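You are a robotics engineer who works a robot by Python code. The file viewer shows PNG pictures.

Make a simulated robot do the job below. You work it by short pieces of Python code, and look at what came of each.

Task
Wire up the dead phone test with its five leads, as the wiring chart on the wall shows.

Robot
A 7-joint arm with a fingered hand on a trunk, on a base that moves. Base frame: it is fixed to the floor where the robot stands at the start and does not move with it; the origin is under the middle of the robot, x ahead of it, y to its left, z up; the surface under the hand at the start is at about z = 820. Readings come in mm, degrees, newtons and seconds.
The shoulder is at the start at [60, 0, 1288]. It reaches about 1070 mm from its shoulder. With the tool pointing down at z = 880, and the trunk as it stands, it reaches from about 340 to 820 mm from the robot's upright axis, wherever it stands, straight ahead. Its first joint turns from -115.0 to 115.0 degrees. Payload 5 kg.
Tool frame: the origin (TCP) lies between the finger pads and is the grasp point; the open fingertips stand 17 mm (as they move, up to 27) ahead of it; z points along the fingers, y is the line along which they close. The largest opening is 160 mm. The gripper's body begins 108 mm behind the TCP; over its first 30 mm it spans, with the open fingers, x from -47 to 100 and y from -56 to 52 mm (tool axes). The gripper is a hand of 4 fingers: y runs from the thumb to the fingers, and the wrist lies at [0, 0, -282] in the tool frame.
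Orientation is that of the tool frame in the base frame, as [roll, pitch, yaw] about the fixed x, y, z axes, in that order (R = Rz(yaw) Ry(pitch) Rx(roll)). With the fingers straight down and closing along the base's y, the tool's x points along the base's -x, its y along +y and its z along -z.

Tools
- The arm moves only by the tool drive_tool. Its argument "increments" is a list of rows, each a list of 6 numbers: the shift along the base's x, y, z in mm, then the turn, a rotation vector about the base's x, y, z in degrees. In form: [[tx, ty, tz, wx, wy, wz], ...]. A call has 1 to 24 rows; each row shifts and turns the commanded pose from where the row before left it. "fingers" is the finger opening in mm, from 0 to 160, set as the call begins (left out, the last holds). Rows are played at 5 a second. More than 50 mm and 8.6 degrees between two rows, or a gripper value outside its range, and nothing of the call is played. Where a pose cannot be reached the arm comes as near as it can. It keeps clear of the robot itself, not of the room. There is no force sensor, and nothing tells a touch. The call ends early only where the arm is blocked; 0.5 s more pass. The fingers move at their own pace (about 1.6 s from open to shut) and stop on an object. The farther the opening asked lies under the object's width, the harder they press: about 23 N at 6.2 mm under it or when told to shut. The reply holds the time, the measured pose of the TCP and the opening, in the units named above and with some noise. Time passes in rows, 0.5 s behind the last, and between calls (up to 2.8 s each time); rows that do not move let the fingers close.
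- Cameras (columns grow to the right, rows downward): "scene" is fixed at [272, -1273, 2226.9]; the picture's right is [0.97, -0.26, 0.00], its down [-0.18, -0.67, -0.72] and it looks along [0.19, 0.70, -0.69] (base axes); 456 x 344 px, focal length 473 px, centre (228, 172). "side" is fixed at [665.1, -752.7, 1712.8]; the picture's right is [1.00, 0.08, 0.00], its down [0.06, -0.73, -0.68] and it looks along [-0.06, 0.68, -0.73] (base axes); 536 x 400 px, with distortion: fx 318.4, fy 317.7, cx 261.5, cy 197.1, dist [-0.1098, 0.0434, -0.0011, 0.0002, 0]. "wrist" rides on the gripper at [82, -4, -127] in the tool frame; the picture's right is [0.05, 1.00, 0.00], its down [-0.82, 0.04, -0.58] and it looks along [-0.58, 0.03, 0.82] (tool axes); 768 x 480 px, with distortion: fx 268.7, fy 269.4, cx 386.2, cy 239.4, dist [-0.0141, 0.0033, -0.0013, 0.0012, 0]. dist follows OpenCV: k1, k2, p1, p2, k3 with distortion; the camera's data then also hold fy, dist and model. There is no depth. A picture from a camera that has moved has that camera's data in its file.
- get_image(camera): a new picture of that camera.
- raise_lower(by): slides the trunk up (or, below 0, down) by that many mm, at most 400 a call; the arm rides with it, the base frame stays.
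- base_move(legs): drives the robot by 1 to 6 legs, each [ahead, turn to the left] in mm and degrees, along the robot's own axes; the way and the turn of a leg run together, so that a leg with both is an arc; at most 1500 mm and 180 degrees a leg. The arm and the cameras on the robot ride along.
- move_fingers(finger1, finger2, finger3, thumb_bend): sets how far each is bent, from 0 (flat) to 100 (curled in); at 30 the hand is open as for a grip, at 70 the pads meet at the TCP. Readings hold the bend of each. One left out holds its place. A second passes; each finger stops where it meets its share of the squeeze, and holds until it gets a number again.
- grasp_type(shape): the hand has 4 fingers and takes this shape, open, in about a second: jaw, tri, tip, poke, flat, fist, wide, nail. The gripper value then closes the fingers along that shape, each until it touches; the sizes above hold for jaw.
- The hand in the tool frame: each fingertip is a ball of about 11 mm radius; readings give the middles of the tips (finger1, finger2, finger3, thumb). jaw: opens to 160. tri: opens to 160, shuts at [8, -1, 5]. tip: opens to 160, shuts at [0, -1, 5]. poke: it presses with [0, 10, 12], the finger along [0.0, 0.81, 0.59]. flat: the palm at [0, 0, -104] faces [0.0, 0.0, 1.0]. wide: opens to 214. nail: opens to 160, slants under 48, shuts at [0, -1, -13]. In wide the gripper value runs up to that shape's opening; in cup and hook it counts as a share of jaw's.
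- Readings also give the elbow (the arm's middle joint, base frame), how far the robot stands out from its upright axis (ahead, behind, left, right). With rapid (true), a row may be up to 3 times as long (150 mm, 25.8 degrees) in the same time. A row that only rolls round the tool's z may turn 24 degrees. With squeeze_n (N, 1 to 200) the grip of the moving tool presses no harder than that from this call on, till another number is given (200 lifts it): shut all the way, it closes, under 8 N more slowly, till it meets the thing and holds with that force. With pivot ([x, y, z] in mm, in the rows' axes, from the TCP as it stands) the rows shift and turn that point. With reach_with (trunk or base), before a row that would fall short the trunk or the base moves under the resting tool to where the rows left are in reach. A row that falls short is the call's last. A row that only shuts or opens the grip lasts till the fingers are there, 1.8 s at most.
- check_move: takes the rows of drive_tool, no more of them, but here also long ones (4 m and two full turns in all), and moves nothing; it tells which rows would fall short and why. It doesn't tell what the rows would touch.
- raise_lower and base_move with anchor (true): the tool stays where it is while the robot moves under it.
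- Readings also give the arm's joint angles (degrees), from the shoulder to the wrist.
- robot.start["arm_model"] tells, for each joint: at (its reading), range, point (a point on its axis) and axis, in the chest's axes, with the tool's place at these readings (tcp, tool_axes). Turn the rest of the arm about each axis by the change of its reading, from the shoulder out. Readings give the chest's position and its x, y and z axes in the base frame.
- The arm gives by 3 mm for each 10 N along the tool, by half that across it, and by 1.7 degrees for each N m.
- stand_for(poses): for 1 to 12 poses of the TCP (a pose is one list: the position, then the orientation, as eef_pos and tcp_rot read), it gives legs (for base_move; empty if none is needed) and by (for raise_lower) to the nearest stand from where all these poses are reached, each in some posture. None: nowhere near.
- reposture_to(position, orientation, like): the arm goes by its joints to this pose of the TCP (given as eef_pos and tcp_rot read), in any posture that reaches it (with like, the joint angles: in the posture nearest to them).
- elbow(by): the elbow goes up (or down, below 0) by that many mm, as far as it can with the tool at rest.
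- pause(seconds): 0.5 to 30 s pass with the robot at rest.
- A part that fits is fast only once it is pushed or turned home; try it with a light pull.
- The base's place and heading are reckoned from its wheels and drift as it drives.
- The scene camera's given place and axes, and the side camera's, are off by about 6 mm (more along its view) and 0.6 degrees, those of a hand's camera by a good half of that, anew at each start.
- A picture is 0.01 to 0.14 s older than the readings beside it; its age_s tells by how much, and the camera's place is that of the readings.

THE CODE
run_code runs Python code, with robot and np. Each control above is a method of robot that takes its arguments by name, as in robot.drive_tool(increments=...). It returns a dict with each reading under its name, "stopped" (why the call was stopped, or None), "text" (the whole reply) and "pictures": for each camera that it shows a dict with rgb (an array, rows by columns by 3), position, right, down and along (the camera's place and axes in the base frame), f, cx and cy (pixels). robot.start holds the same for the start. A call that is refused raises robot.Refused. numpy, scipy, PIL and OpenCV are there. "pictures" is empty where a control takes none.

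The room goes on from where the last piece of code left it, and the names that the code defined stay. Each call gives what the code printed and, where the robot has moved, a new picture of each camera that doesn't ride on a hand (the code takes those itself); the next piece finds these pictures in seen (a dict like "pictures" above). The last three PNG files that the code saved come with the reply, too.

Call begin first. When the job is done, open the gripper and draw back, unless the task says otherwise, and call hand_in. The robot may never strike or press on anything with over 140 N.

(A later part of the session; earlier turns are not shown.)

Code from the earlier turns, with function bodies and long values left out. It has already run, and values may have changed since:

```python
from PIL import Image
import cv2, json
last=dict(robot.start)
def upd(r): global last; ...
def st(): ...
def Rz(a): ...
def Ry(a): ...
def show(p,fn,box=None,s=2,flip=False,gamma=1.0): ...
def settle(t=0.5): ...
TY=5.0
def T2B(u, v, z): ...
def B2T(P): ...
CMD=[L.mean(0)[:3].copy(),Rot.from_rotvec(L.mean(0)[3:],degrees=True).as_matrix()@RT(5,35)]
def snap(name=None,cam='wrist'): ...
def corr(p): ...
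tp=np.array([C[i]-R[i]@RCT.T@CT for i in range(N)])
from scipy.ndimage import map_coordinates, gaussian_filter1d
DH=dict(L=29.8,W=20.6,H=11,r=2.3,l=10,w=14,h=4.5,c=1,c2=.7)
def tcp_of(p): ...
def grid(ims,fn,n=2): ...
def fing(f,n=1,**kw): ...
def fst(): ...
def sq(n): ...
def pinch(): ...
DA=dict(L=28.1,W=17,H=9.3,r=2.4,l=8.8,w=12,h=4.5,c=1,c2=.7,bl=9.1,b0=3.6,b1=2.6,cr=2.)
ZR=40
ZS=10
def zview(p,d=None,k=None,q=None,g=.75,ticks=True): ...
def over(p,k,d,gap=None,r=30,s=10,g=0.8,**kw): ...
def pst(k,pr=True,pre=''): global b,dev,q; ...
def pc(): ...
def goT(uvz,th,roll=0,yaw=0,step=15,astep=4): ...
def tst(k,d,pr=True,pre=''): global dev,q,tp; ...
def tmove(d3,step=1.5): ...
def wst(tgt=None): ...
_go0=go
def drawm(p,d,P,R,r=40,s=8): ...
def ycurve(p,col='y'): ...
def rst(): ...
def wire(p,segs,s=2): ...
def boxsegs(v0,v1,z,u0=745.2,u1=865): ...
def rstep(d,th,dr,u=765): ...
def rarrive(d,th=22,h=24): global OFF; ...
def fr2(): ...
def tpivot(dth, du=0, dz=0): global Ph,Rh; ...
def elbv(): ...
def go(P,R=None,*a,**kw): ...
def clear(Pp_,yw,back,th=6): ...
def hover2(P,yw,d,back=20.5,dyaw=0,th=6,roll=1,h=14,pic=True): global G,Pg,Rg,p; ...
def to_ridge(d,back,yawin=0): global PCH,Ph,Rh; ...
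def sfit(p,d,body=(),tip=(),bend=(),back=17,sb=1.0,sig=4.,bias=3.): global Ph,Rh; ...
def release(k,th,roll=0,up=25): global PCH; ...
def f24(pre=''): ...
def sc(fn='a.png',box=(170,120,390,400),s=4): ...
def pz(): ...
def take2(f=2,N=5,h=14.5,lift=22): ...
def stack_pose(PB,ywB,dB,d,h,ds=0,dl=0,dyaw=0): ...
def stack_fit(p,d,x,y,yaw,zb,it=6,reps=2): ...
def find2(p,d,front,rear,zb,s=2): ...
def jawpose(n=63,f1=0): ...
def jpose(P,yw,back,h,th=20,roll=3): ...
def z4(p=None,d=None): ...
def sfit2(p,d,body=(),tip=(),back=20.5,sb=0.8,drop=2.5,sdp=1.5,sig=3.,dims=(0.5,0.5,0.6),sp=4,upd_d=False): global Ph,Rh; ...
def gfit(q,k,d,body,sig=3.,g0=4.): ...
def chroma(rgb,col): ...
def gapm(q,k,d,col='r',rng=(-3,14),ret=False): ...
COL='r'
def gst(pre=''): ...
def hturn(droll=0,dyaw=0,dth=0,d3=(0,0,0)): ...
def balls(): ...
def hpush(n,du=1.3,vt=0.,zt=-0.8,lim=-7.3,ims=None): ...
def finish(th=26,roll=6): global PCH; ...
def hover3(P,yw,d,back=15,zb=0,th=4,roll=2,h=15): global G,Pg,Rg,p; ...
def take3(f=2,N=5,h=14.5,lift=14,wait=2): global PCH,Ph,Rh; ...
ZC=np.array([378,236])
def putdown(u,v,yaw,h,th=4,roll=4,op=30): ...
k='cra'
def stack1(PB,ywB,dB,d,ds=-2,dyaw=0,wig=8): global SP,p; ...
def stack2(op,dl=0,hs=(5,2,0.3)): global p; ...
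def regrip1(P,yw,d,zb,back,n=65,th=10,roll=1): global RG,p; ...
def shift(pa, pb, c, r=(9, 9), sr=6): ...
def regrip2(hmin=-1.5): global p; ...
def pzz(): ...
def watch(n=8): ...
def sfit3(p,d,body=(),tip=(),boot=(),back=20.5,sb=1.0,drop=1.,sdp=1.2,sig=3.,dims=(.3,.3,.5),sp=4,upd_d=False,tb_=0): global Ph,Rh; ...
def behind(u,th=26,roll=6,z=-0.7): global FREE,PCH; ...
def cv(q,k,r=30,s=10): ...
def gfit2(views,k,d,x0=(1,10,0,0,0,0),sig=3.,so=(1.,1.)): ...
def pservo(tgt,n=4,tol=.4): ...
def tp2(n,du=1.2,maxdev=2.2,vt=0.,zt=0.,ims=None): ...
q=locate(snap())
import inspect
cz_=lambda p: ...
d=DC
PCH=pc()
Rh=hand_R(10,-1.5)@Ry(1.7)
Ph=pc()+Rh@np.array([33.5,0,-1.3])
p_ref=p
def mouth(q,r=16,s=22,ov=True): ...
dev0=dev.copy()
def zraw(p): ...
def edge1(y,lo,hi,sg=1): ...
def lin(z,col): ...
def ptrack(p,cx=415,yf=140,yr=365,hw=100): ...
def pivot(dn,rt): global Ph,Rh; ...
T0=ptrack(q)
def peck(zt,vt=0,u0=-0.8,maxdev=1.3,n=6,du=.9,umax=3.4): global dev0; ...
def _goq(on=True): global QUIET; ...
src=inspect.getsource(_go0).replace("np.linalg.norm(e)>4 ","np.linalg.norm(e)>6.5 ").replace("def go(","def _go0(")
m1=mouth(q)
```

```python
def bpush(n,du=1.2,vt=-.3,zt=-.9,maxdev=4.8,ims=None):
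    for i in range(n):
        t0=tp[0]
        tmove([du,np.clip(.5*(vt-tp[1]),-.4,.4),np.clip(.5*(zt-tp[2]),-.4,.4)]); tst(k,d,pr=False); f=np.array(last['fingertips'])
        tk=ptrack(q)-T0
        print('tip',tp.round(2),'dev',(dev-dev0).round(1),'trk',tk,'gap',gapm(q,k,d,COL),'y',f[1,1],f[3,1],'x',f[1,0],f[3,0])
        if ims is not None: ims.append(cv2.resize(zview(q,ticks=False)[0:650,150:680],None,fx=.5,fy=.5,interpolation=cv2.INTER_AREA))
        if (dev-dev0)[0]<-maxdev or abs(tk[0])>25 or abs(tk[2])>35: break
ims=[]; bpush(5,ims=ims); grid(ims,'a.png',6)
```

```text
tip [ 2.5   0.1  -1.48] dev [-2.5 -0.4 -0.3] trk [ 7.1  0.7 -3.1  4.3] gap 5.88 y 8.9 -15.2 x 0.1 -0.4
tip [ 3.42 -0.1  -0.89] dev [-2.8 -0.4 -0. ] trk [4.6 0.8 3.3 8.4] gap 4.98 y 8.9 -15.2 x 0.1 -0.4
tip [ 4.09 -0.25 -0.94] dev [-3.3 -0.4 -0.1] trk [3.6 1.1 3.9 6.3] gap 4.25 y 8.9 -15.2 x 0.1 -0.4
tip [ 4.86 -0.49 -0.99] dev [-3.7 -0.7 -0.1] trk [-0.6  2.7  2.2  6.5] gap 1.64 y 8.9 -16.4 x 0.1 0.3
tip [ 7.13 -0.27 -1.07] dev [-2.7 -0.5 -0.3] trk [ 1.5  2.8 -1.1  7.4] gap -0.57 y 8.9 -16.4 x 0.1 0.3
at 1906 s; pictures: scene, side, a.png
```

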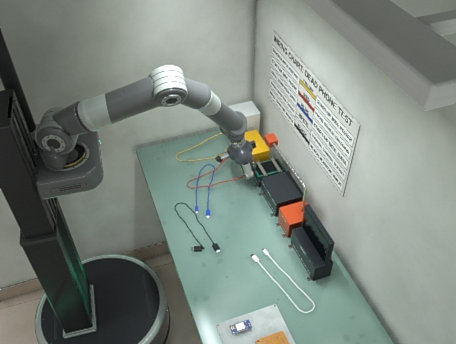

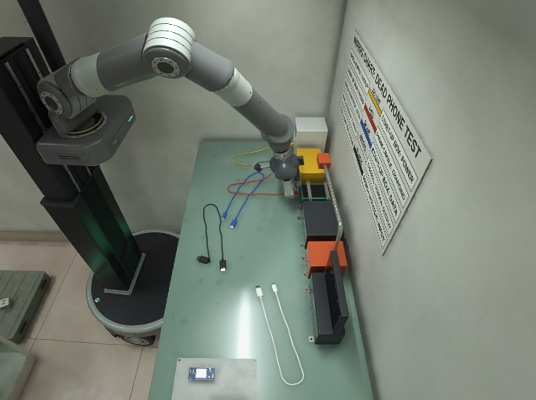

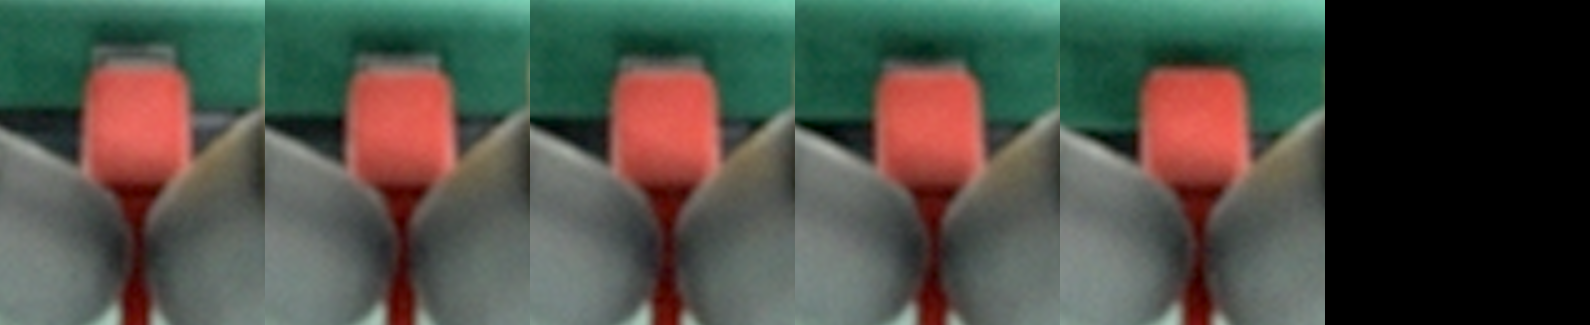

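```python
ims=[]; bpush(4,maxdev=5.4,zt=-1.0,ims=ims); grid(ims,'a.png',6)
```

```text
tip [ 7.76 -0.43 -0.35] dev [-3.2 -0.7  0.4] trk [-1.   1.6  7.6  8.2] gap -1.26 y 8.9 -16.4 x 0.1 0.3
tip [ 8.01  0.03 -1.11] dev [-4.2 -0.3 -0. ] trk [ 4.6  2.  -0.1  8.2] gap -1.2 y 8.9 -16.4 x 0.1 0.3
tip [ 8.2   0.12 -1.14] dev [-5.2 -0.  -0.1] trk [ 5.6  1.   0.9 10. ] gap -1.27 y 8.9 -16.4 x 0.1 0.3
tip [ 8.36  0.22 -0.98] dev [-6.2  0.3 -0. ] trk [ 7.2  1.2  4.3 10.2] gap -1.36 y 8.9 -16.4 x 0.1 0.3
at 1910 s; pictures: scene, side, a.png
```

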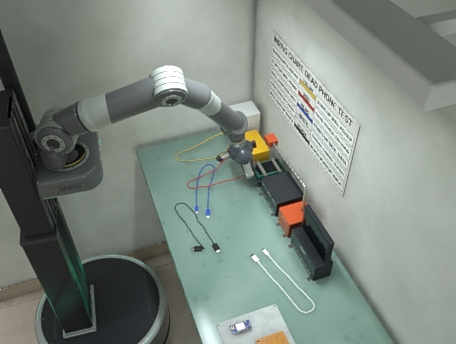

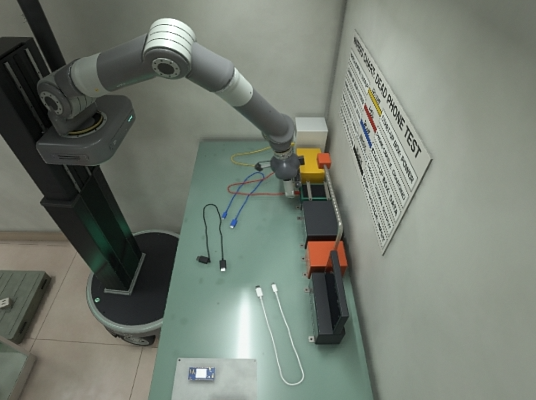

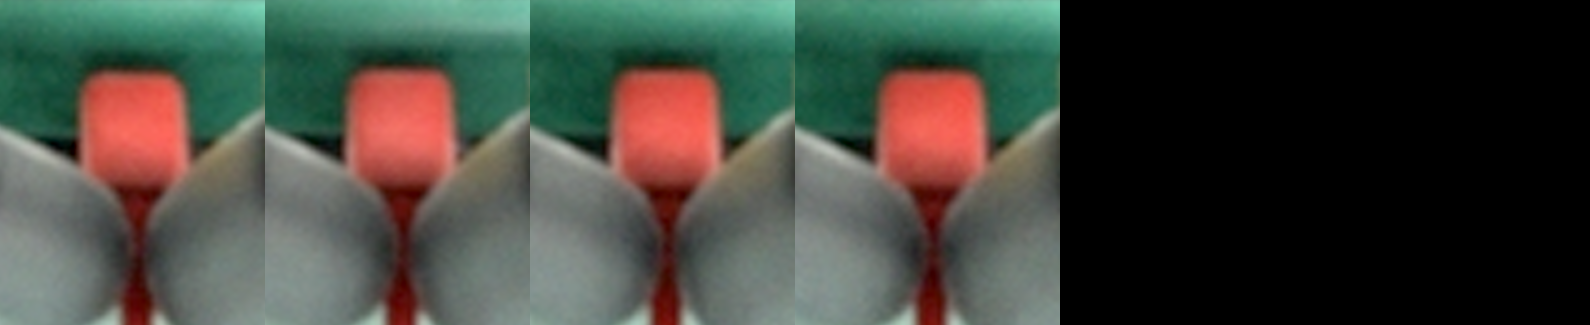

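```python
def brel(back=-50,up=25,th=14):
    global PCH
    tmove([(dev-dev0)[0]+0.3,0,0],step=2)
    upd(robot.move_fingers(finger2=63,thumb_bend=63)); f24()
    go(CMD[0]+T2B(-4,0,up),CMD[1],step=6); settle(); PCH=pc(); pst(k,pr=False); print('gap',gapm(q,k,d,COL))
    Image.fromarray(np.hstack([over(q,k,d,0,r=30,s=8),over(q,k,d,None,r=30,s=8)])).save('a.png')
brel(); show(q,'w.png',None,2,True)
```

```text
1912.1 [0.0, 63.0, 100.0, 62.0] [-0.4 25.   5.9] [ -0.2 -27.9   4.3] gap 28.9
gap -1.24
at 1914 s; pictures: scene, side, a.png, w.png
```

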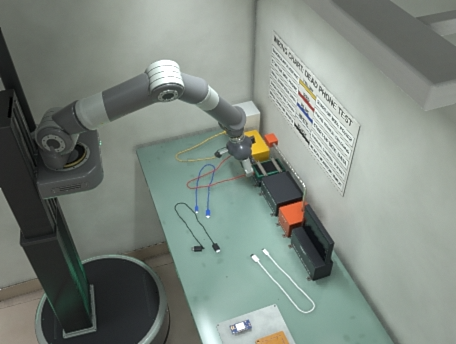

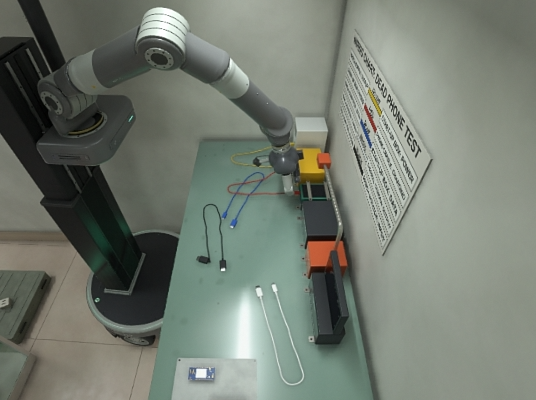

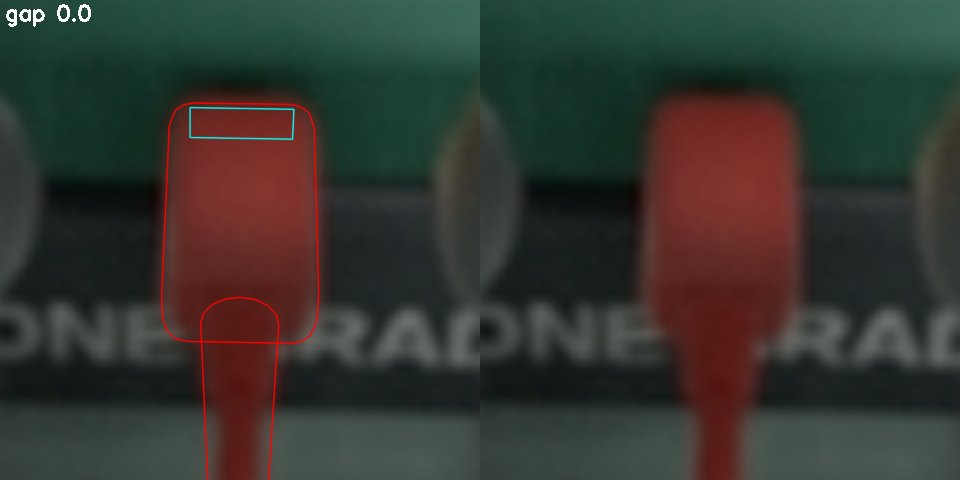

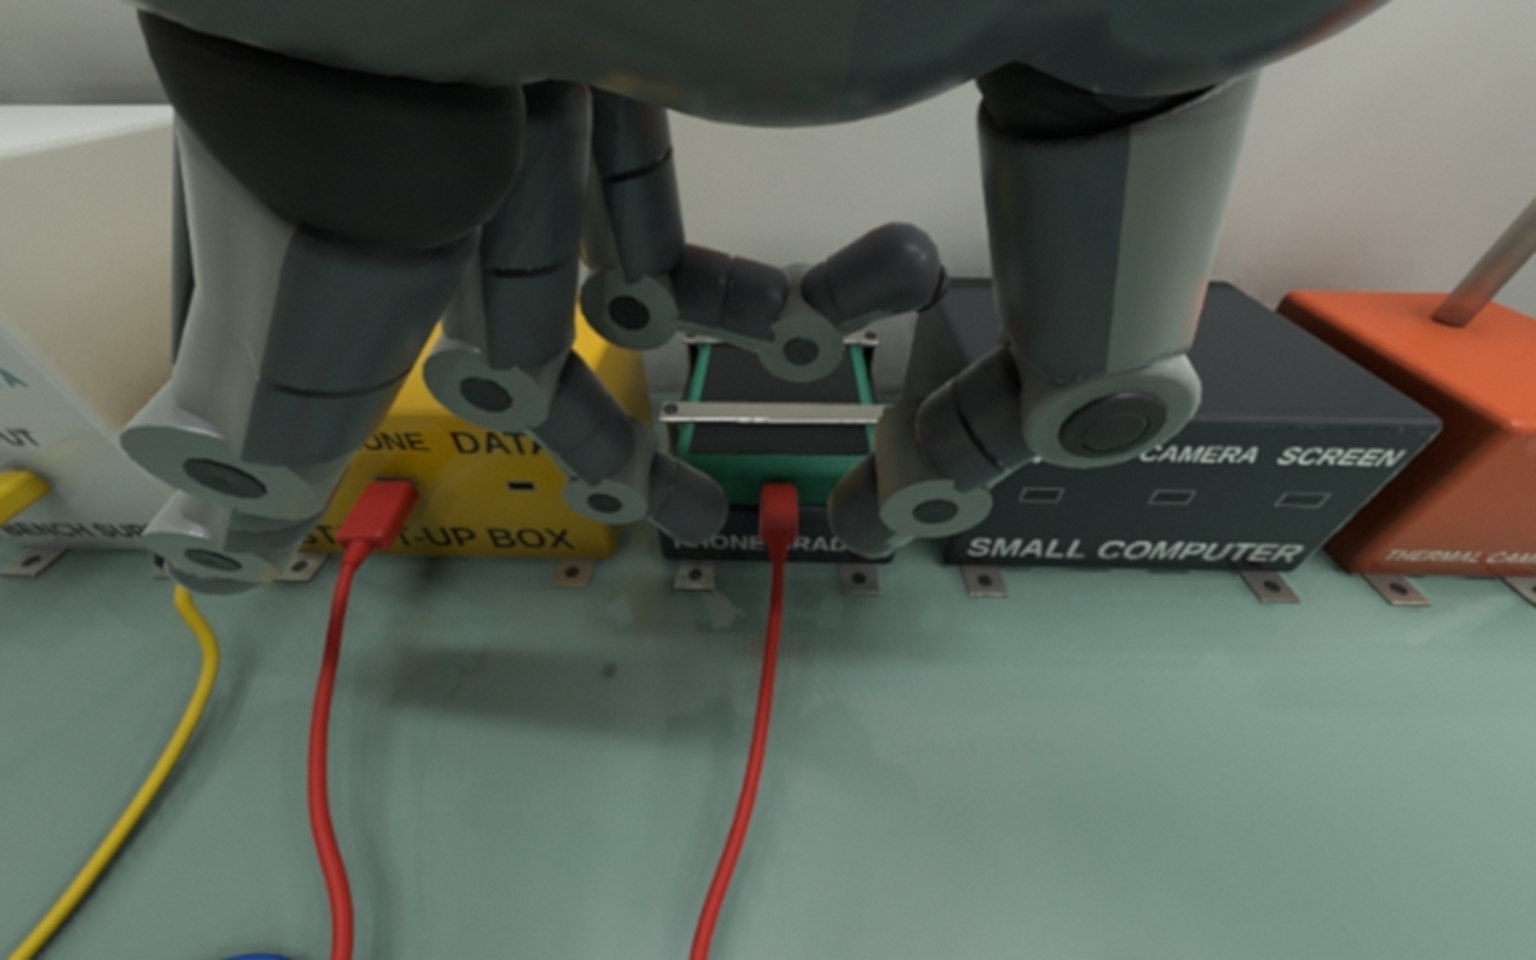

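```python
PCH=np.array([0,0,5.])
goT((670,0,925),10,0,0,step=12)
goT((560,-120,930),4,3,-50,step=25,astep=7)
def nailpose(op):
    global PCH
    sq(200); upd(robot.grasp_type(shape='nail')); fing(op,n=6); settle(1)
    for i in range(4):
        if max(last['bend'][0],last['bend'][2])<6: break
        settle(1)
    fst(); PCH=pinch()
nailpose(25)
goT((490,-290,880),3,3,-88,step=25,astep=7); settle(); p=corr(snap()); show(p,'w.png',None,2,True); st(); pH=p
```

```text
z [570.2, -70.0, 935.8] w 24.8 [2.0, 70.0, 1.0, 54.0] [[29.8, 123.3, -13.5], [0.1, 21.8, -12.3], [-29.6, 125.2, -15.2], [0.8, -25.0, -14.3]]
t 1925.5 pos [520.2, -248.3, 867.9] rot [177.0, 2.8, 97.5] w 24.8 J [38.9, 51.6, 12.7, 108.5, -38.0, 22.2, -13.9] elb [319.4, -200.1, 1497.1] chest [0.7, -1.3, 1287.8]
at 1925 s; pictures: scene, side, w.png
```

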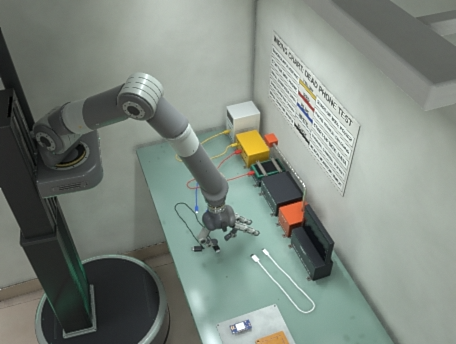

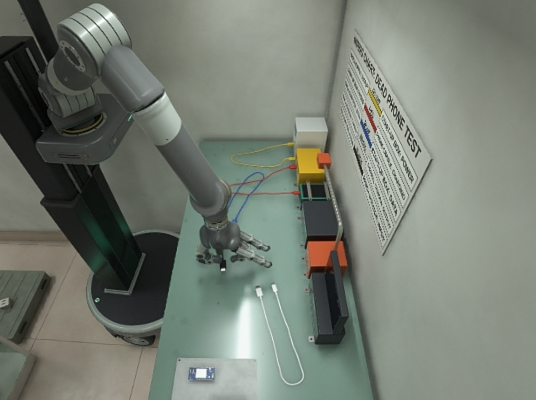

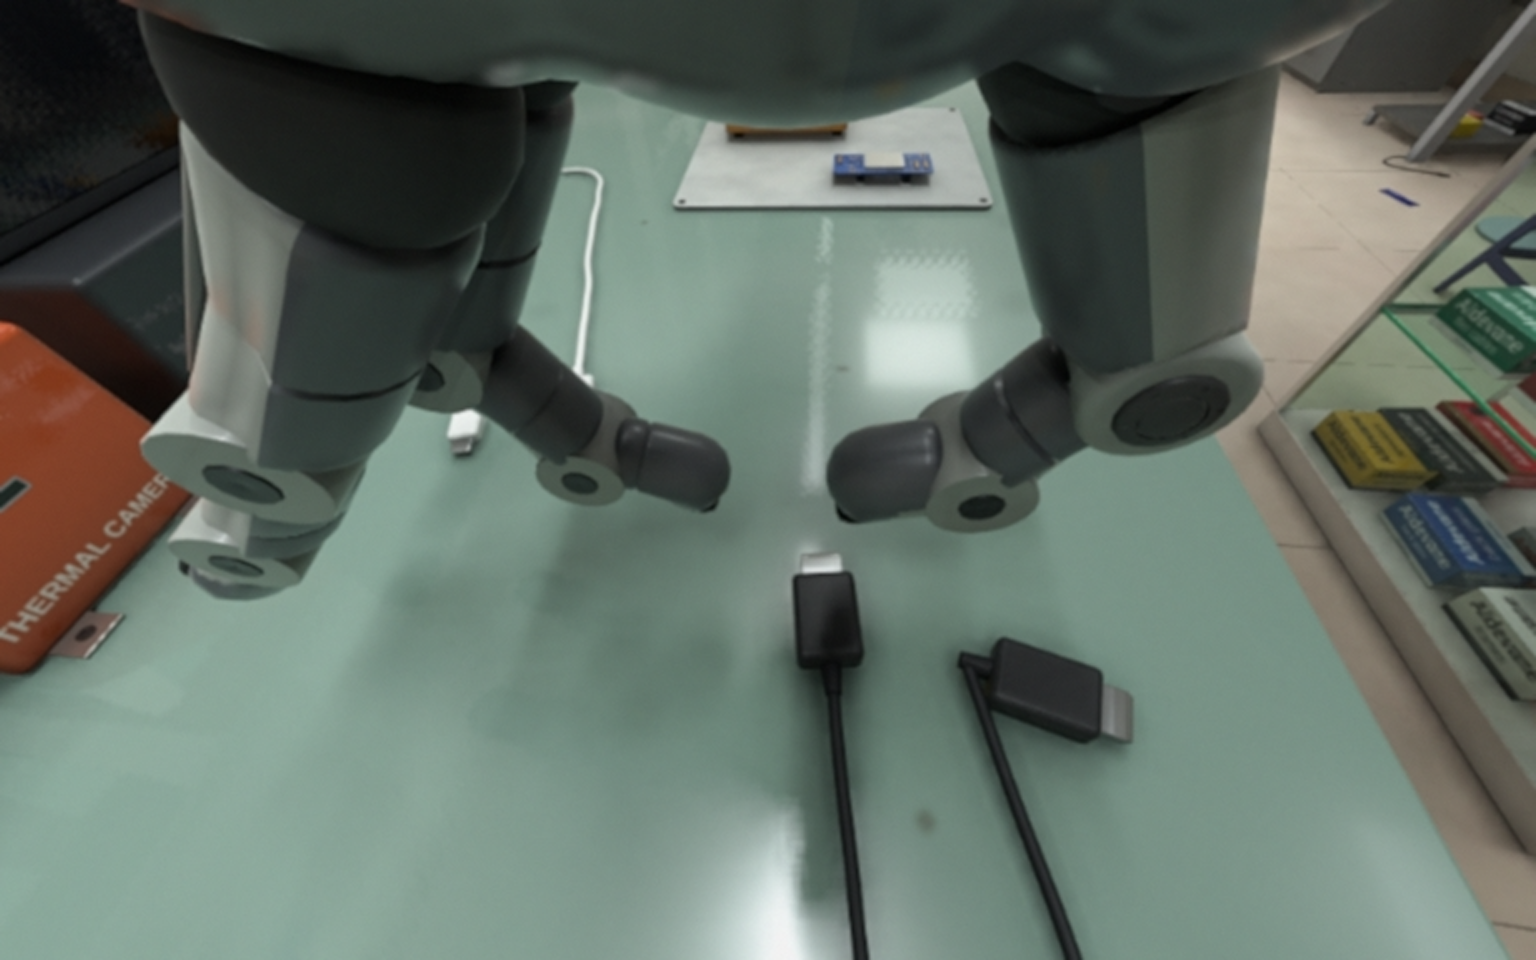

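```python
PH,ywH=find2(pH,DH,(823,574),(829,657),0); print(np.array(B2T(PH)).round(1),ywH-TY); Image.fromarray(drawm(pH,DH,PH,Rz(ywH),r=40,s=6)).save('a.png')
goT((505,-112,880),3,3,-103,step=25,astep=7); settle(); p=corr(snap()); show(p,'w.png',None,2,True)
```

```text
click [ 504.5 -249.9  832.1] -79.7 len 27.8
plug [ 504.58 -250.12  826.4 ] yaw -78.5 e 5.8
[ 480.9 -293.1  826.4] -83.51669465617243
at 1928 s; pictures: scene, side, a.png, w.png
```

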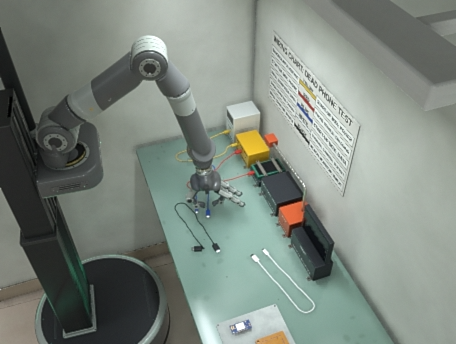

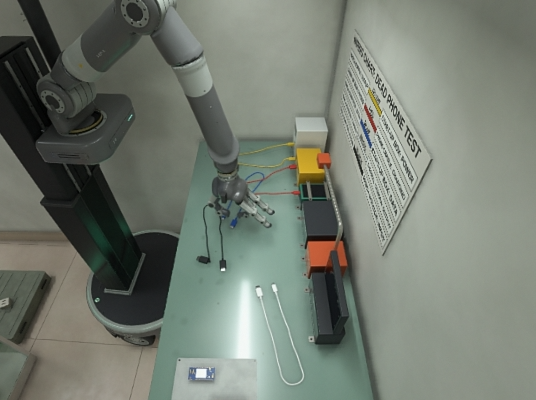

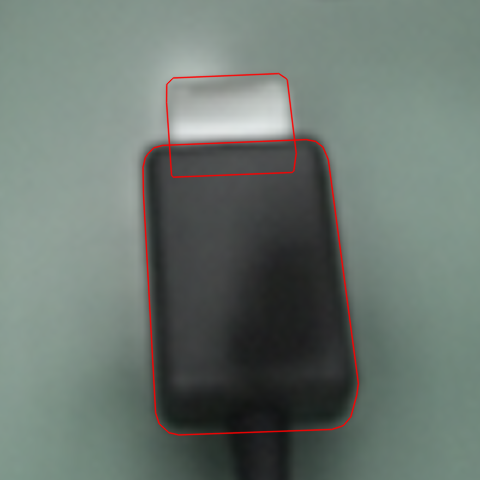

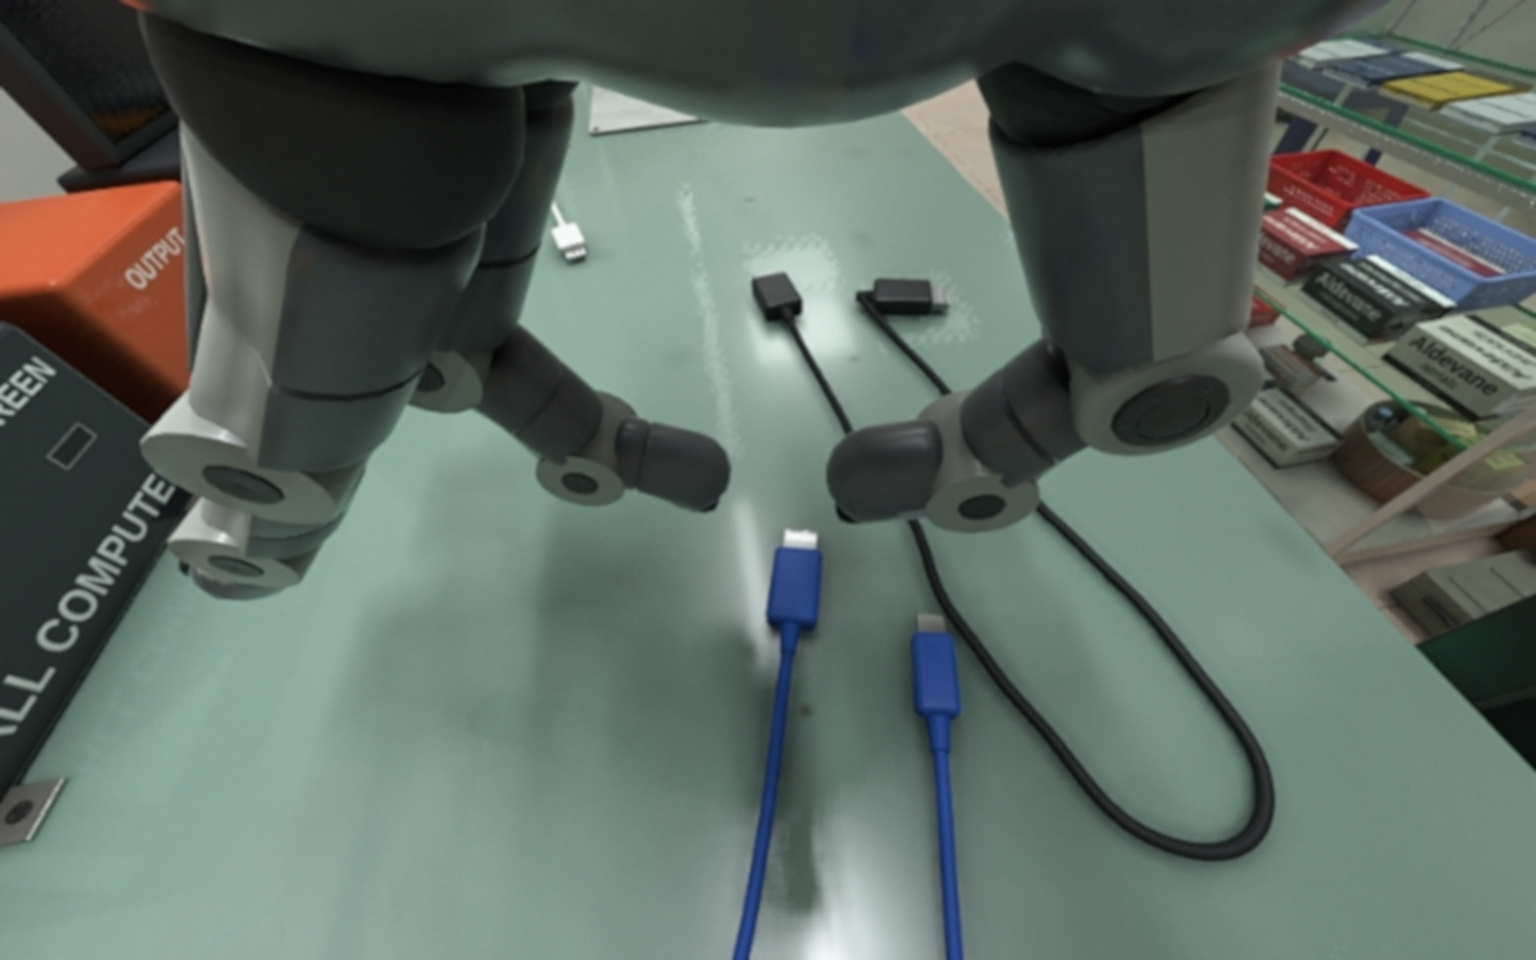

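```python
d=DA;k='cdat';COL='b'
P,yw=find2(p,d,(799,549),(792,618),0); hover3(P,yw,d,back=15,zb=0,roll=2.5)
```

```text
click [509.  -79.6 829.7] -102.2 len 25.4
plug [509.21 -80.02 825.2 ] yaw -102.7 e 5.1
seen [ 500.4 -122.4  825.2] -107.5 e 4.6 shift [-0.   1.7  0. ] off [ 3.1 -0.6  1. ]
t 1930.1 pos [516.6, -67.0, 835.8] rot [177.3, 4.0, 77.1] w 24.8 J [5.7, 52.4, 0.0, 115.9, -27.3, 12.1, 27.8] elb [387.3, -32.3, 1494.5] chest [0.7, -1.2, 1287.9]
at 1930 s; pictures: scene, side, b.png
```

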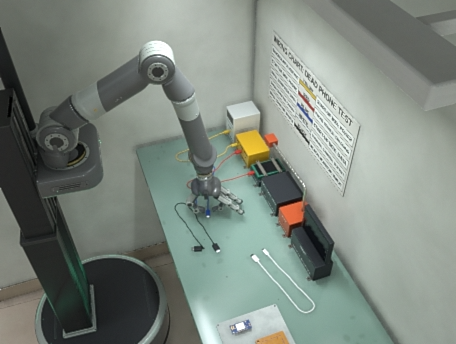

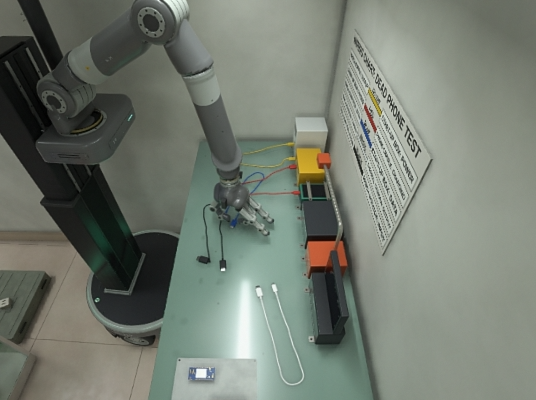

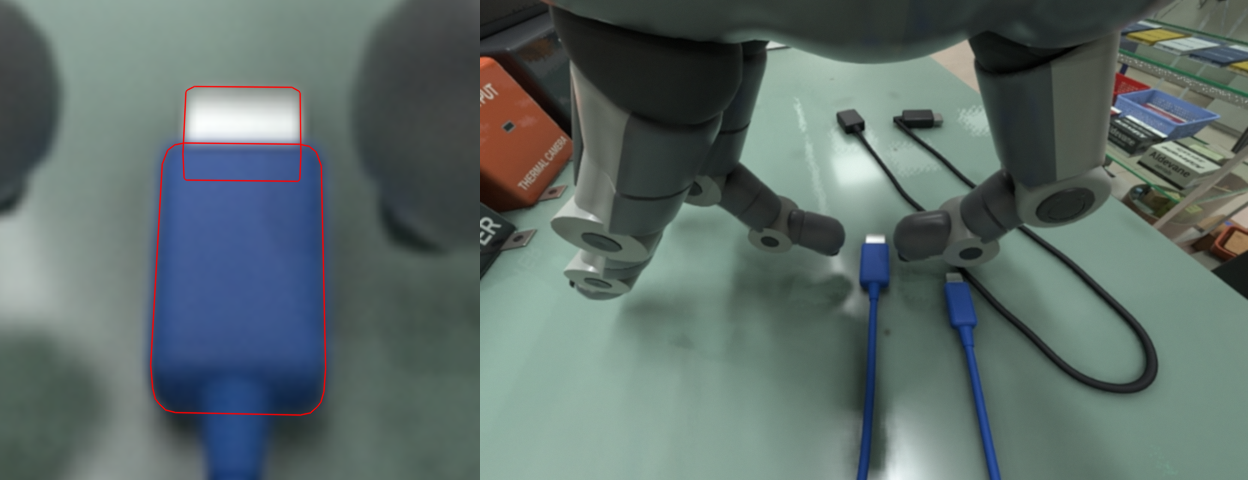

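```python
p=take3(f=2,N=5,h=14.5)
goT((506,-108,862),4,3,-106,step=6); goT((520,-170,862),4,3,-95,step=8); settle(); fst()
p=corr(snap()); show(p,'w.png',None,2,True); sc('b.png',box=(190,130,330,280),s=6)
```

```text
dz 0.1 h 14.1
w 10.1 [10.0, 73.0, 11.0, 58.0]
w 9.9
  z [512.3, -63.2, 836.1] w 9.9 [20.0, 73.0, 22.0, 58.0] [[29.5, 102.0, 1.4], [-0.3, 15.1, -12.7], [-29.8, 101.0, 1.7], [0.5, -18.0, -15.0]]
  z [536.6, -124.2, 849.6] w 9.9 [21.0, 73.0, 22.0, 58.0] [[29.5, 102.0, 1.4], [-0.3, 15.1, -12.7], [-29.8, 101.0, 1.7], [0.5, -18.0, -15.0]]
at 1945 s; pictures: scene, side, a.png, w.png, b.png
```

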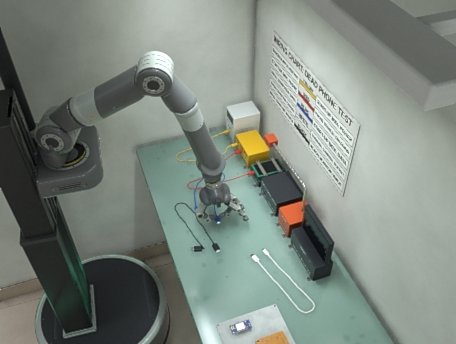

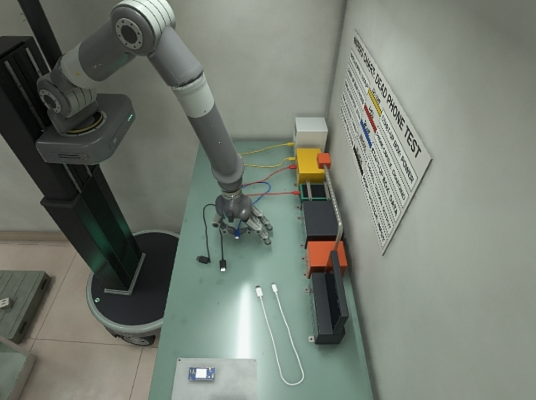

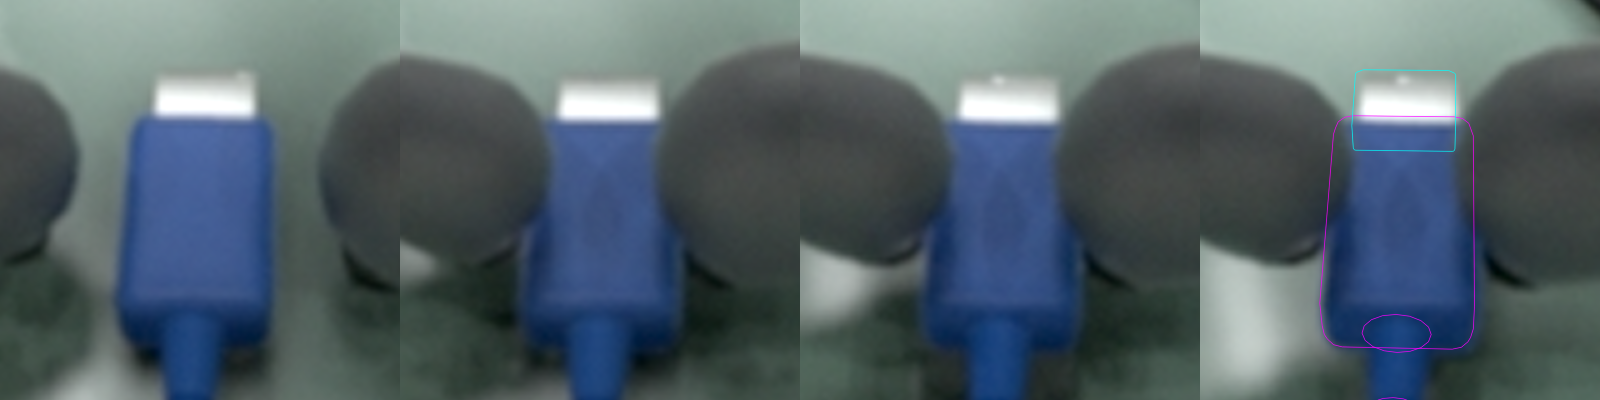

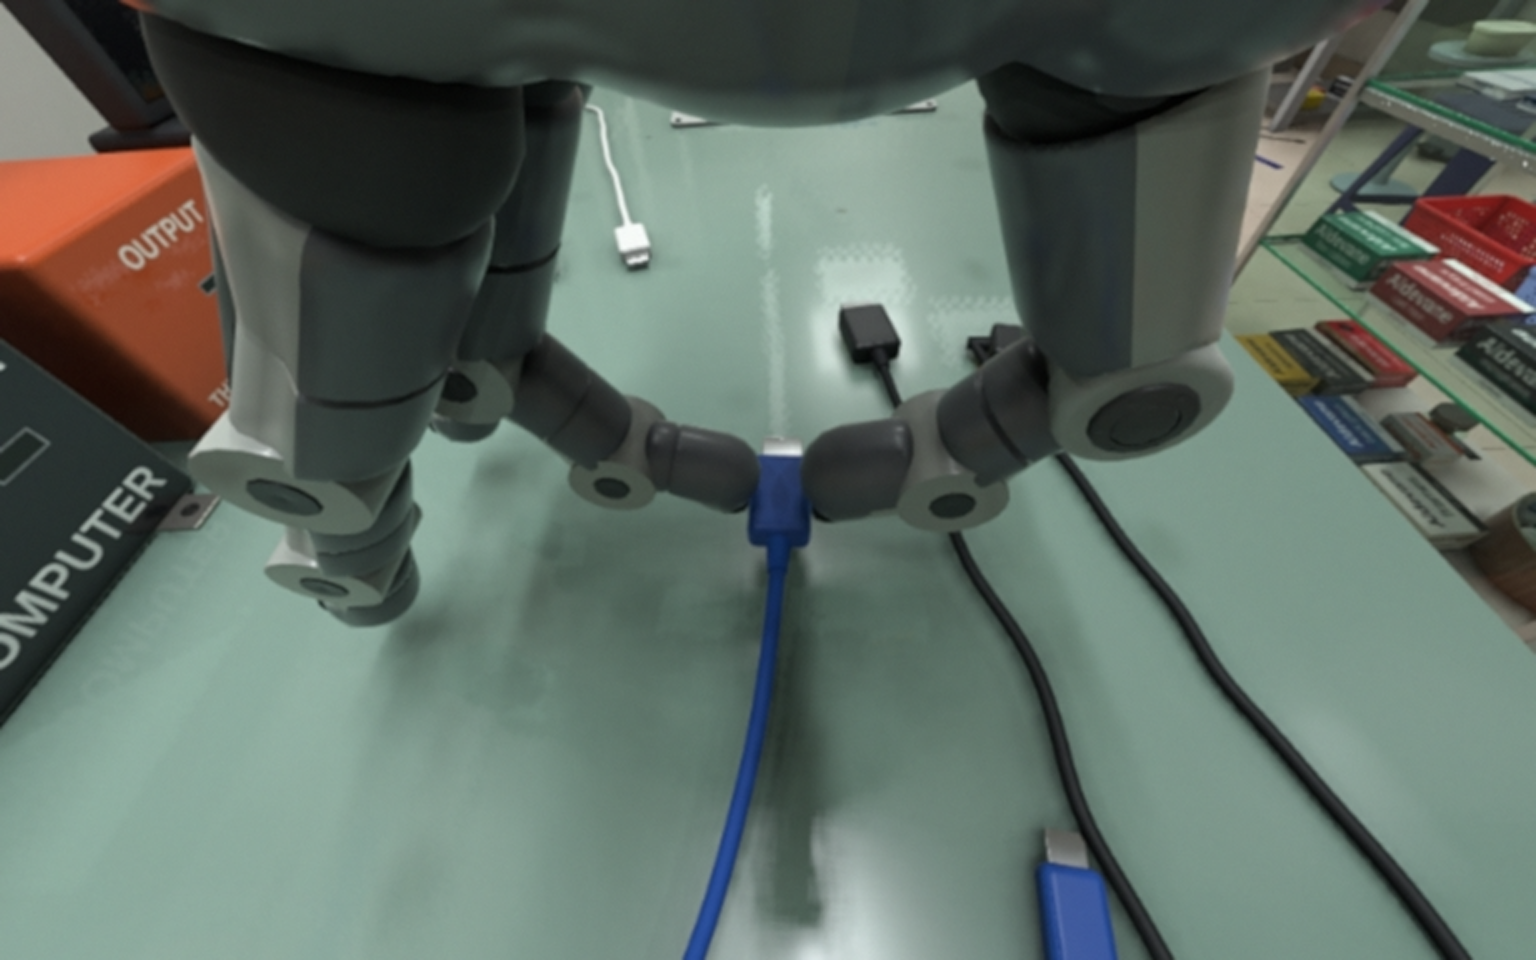

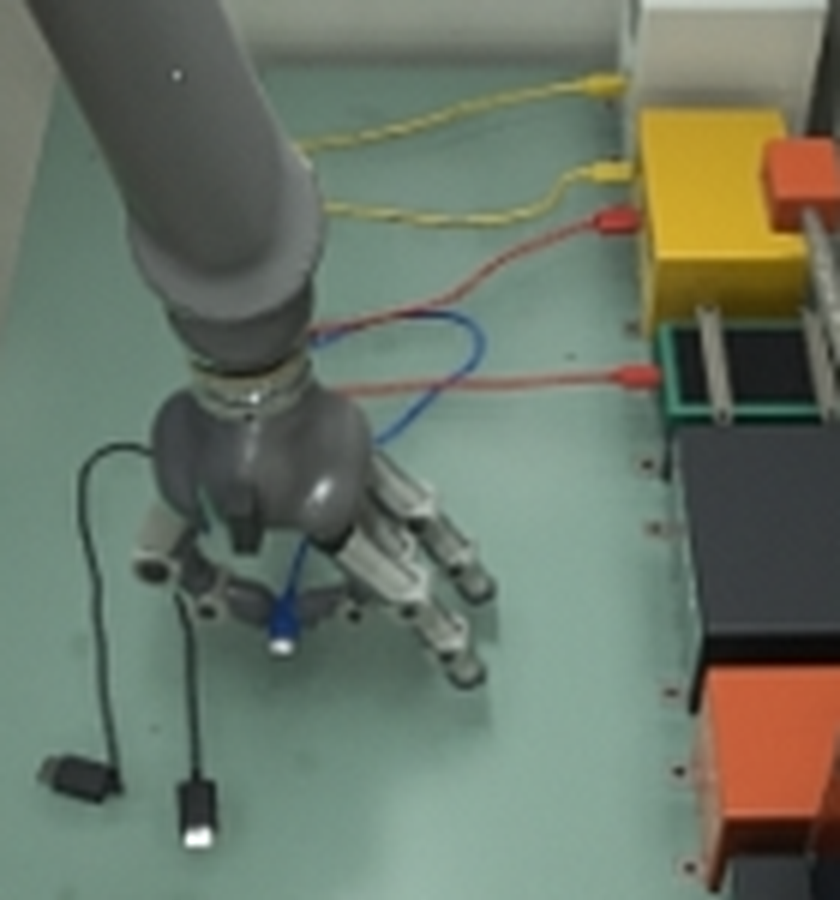

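```python
Ph=Ph-Rh[:,0]*0.6-Rh[:,1]*0.5
goT((508,-240,866),4,3,-95,step=8); goT((505,-290,868),4,3,-95,step=8); settle(); fst()
p=corr(snap()); show(p,'w.png',None,2,True); sc('b.png',box=(190,130,330,280),s=6)
PH2,ywH2,e=stack_fit(p,DH,PH[0],PH[1],ywH,0); print(PH2-PH,ywH2-ywH,e); Image.fromarray(drawm(p,DH,PH2,Rz(ywH2),r=40,s=6)).save('a.png')
```

```text
z [532.5, -246.4, 853.9] w 9.4 [23.0, 73.0, 22.0, 58.0] [[30.1, 100.0, 2.3], [-0.4, 14.0, -12.0], [-29.8, 101.0, 1.7], [0.5, -18.0, -15.0]]
[ 0.91 -0.65  0.  ] -0.14515531725491826 3.8934025878797183
at 1949 s; pictures: scene, side, w.png, b.png, a.png
```

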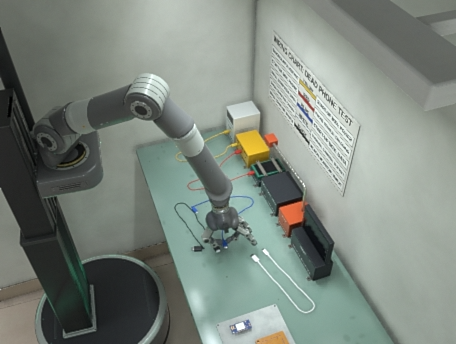

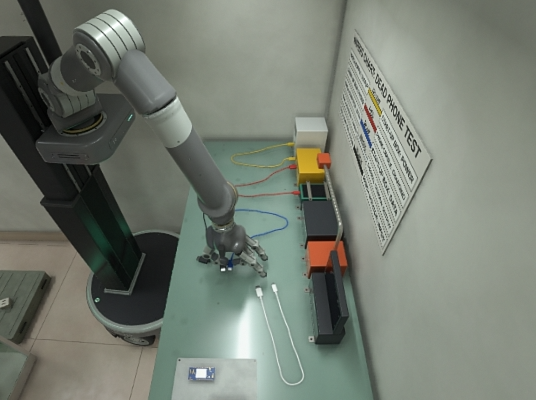

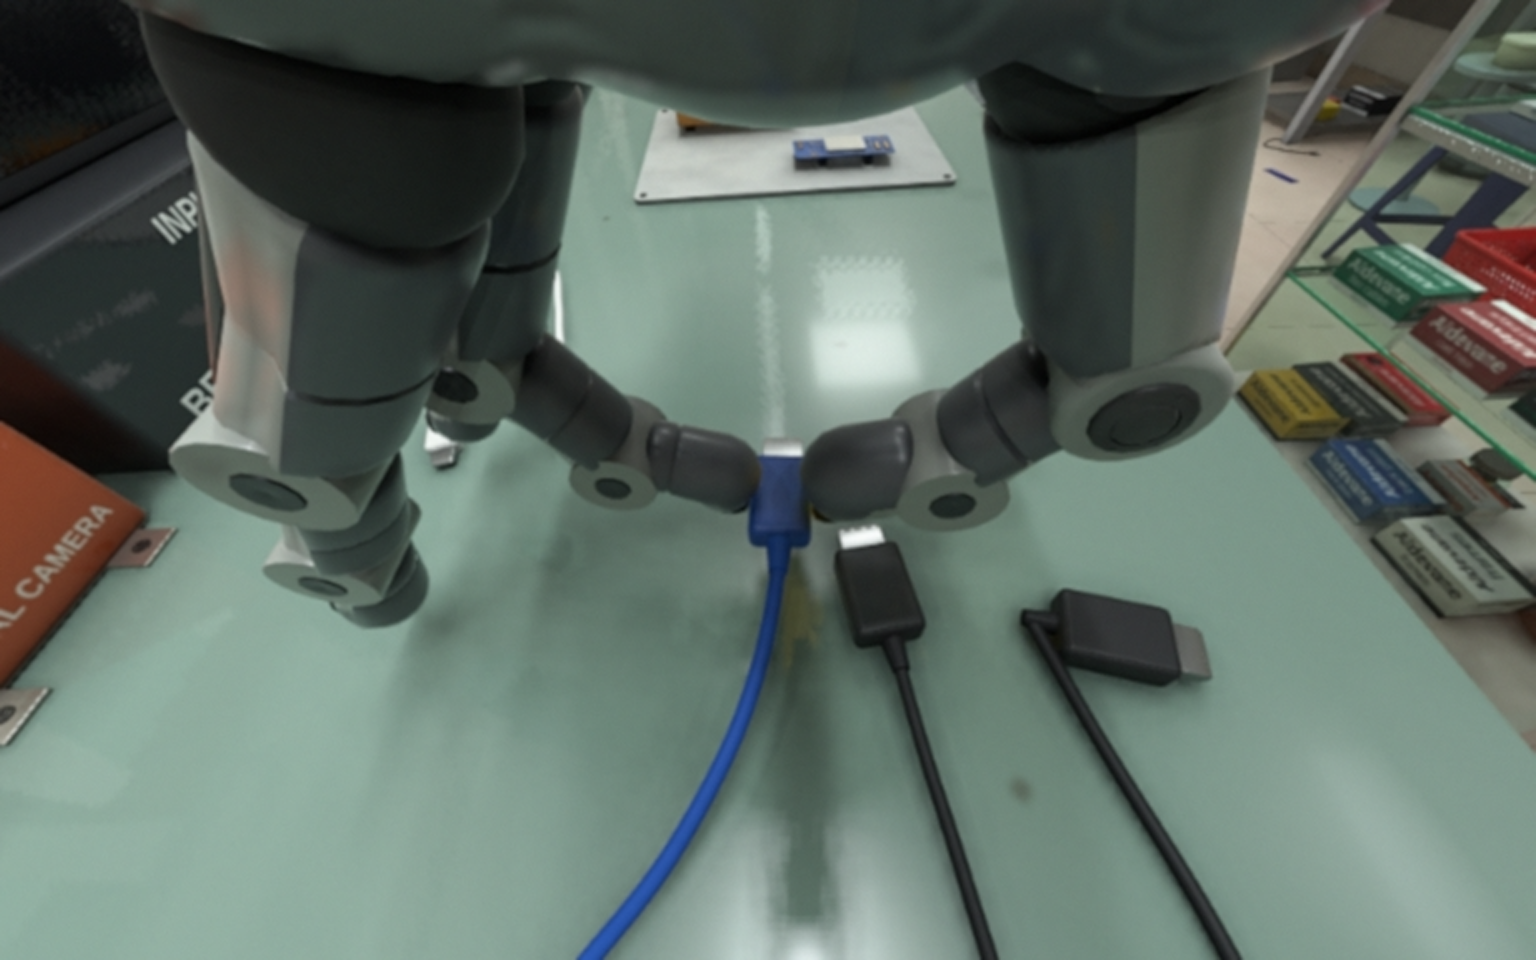

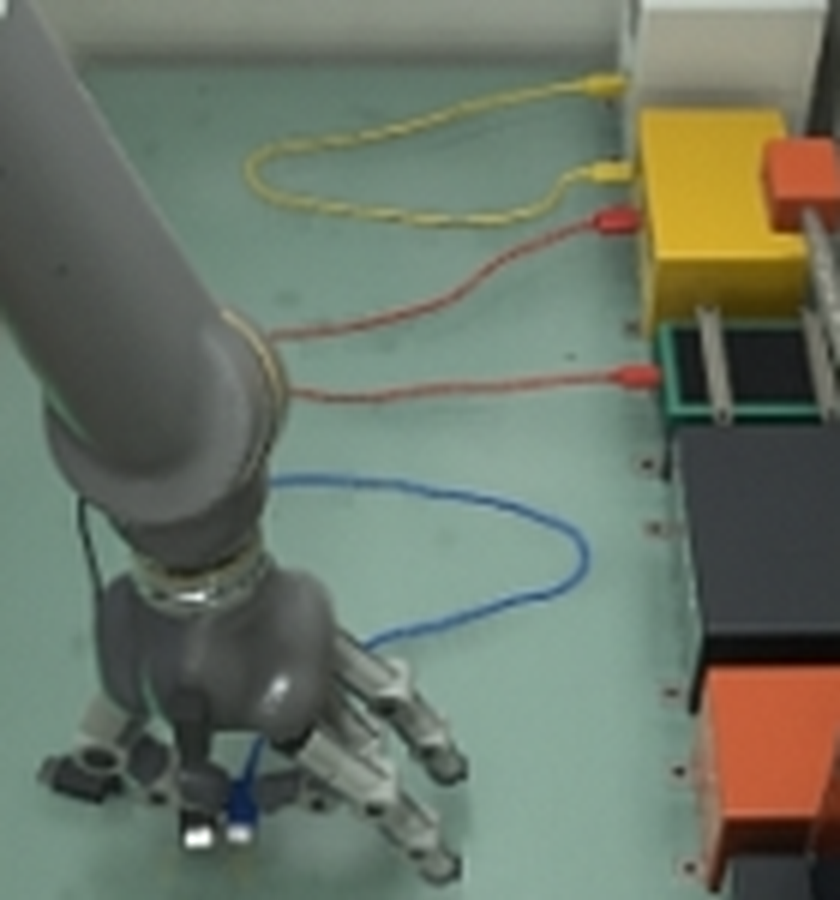

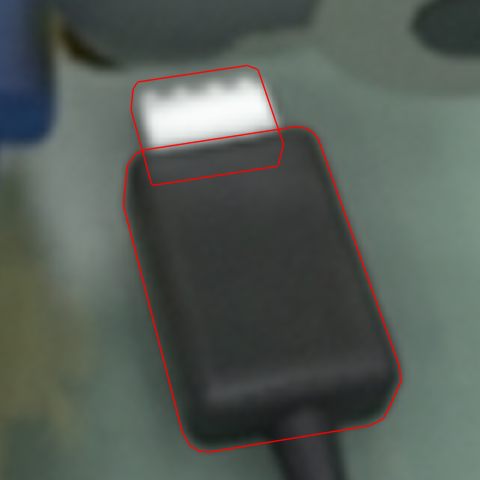

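```python
PH,ywH=PH2,ywH2
goT((485,-275,864),4,3,-78,step=6,astep=4)
stack1(PH,ywH,DH,d,ds=-5,dyaw=-3,wig=4)
```

```text
rel [ 2.   0.7 11.4]
 1952.6 [23.0, 73.0, 22.0, 58.0] [ -0.4  14.  -12. ] [  0.5 -18.  -15. ] gap 8.2
at 1953 s; pictures: scene, side, b.png
```

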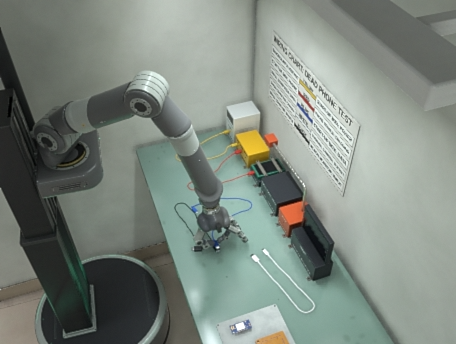

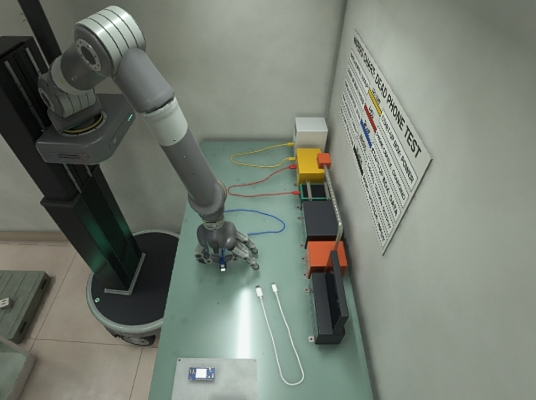

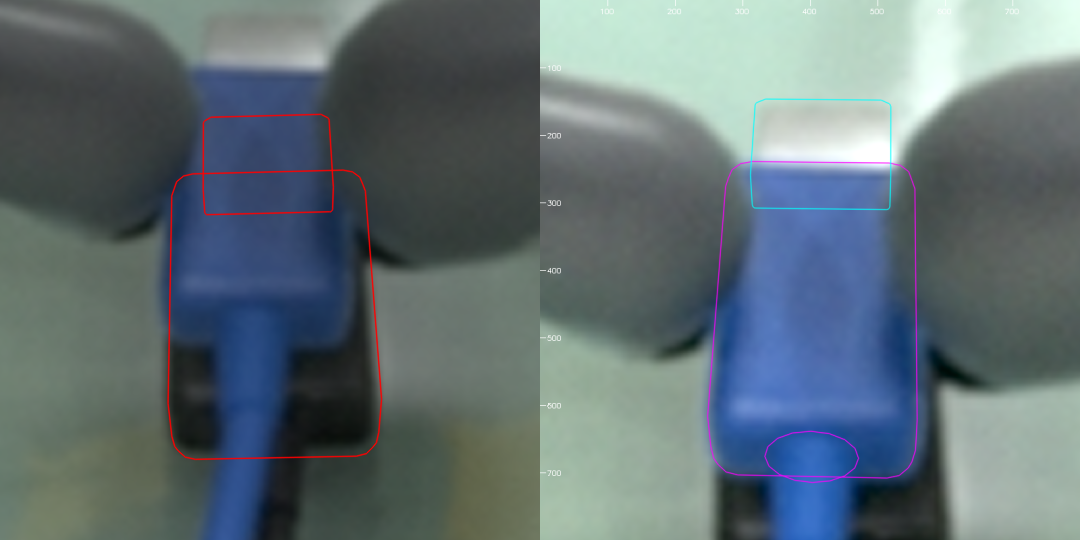

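```python
def stack3(op,dl=0,hs=(5,4.5,2,0.3)):
    global p
    Pw,Rw,Rs,e0=SP['Pw']+SP['Rw'][:,1]*dl,SP['Rw'],SP['Rs'],SP['e0'].copy(); ims=[]
    for h in hs:
        go(Pw+[0,0,h]-Rs@Ph-e0,Rs,step=3); settle(); p=corr(snap()); Pt,Rt=tcp_of(p); r=Pt+Rt@Ph-Pw
        print(h,(Rw.T@r).round(1),last['width'])
        if h>3: e0+=0.7*(r-[0,0,h])
    ims.append(z4(p))
    fing(op,n=5); settle(); p=corr(snap()); ims.append(z4(p))
    Image.fromarray(np.hstack(ims)).save('a.png'); show(p,'w.png',None,2,True)
stack3(op=25,dl=-0.7)
```

```text
5 [ 0.7 -0.1  3.7] 9.3
4.5 [0.8 0.  3.8] 9.3
2 [-2.3  2.1  1.4] 9.3
0.3 [-1.5  0.9  0.3] 9.7
at 1959 s; pictures: scene, side, a.png, w.png
```

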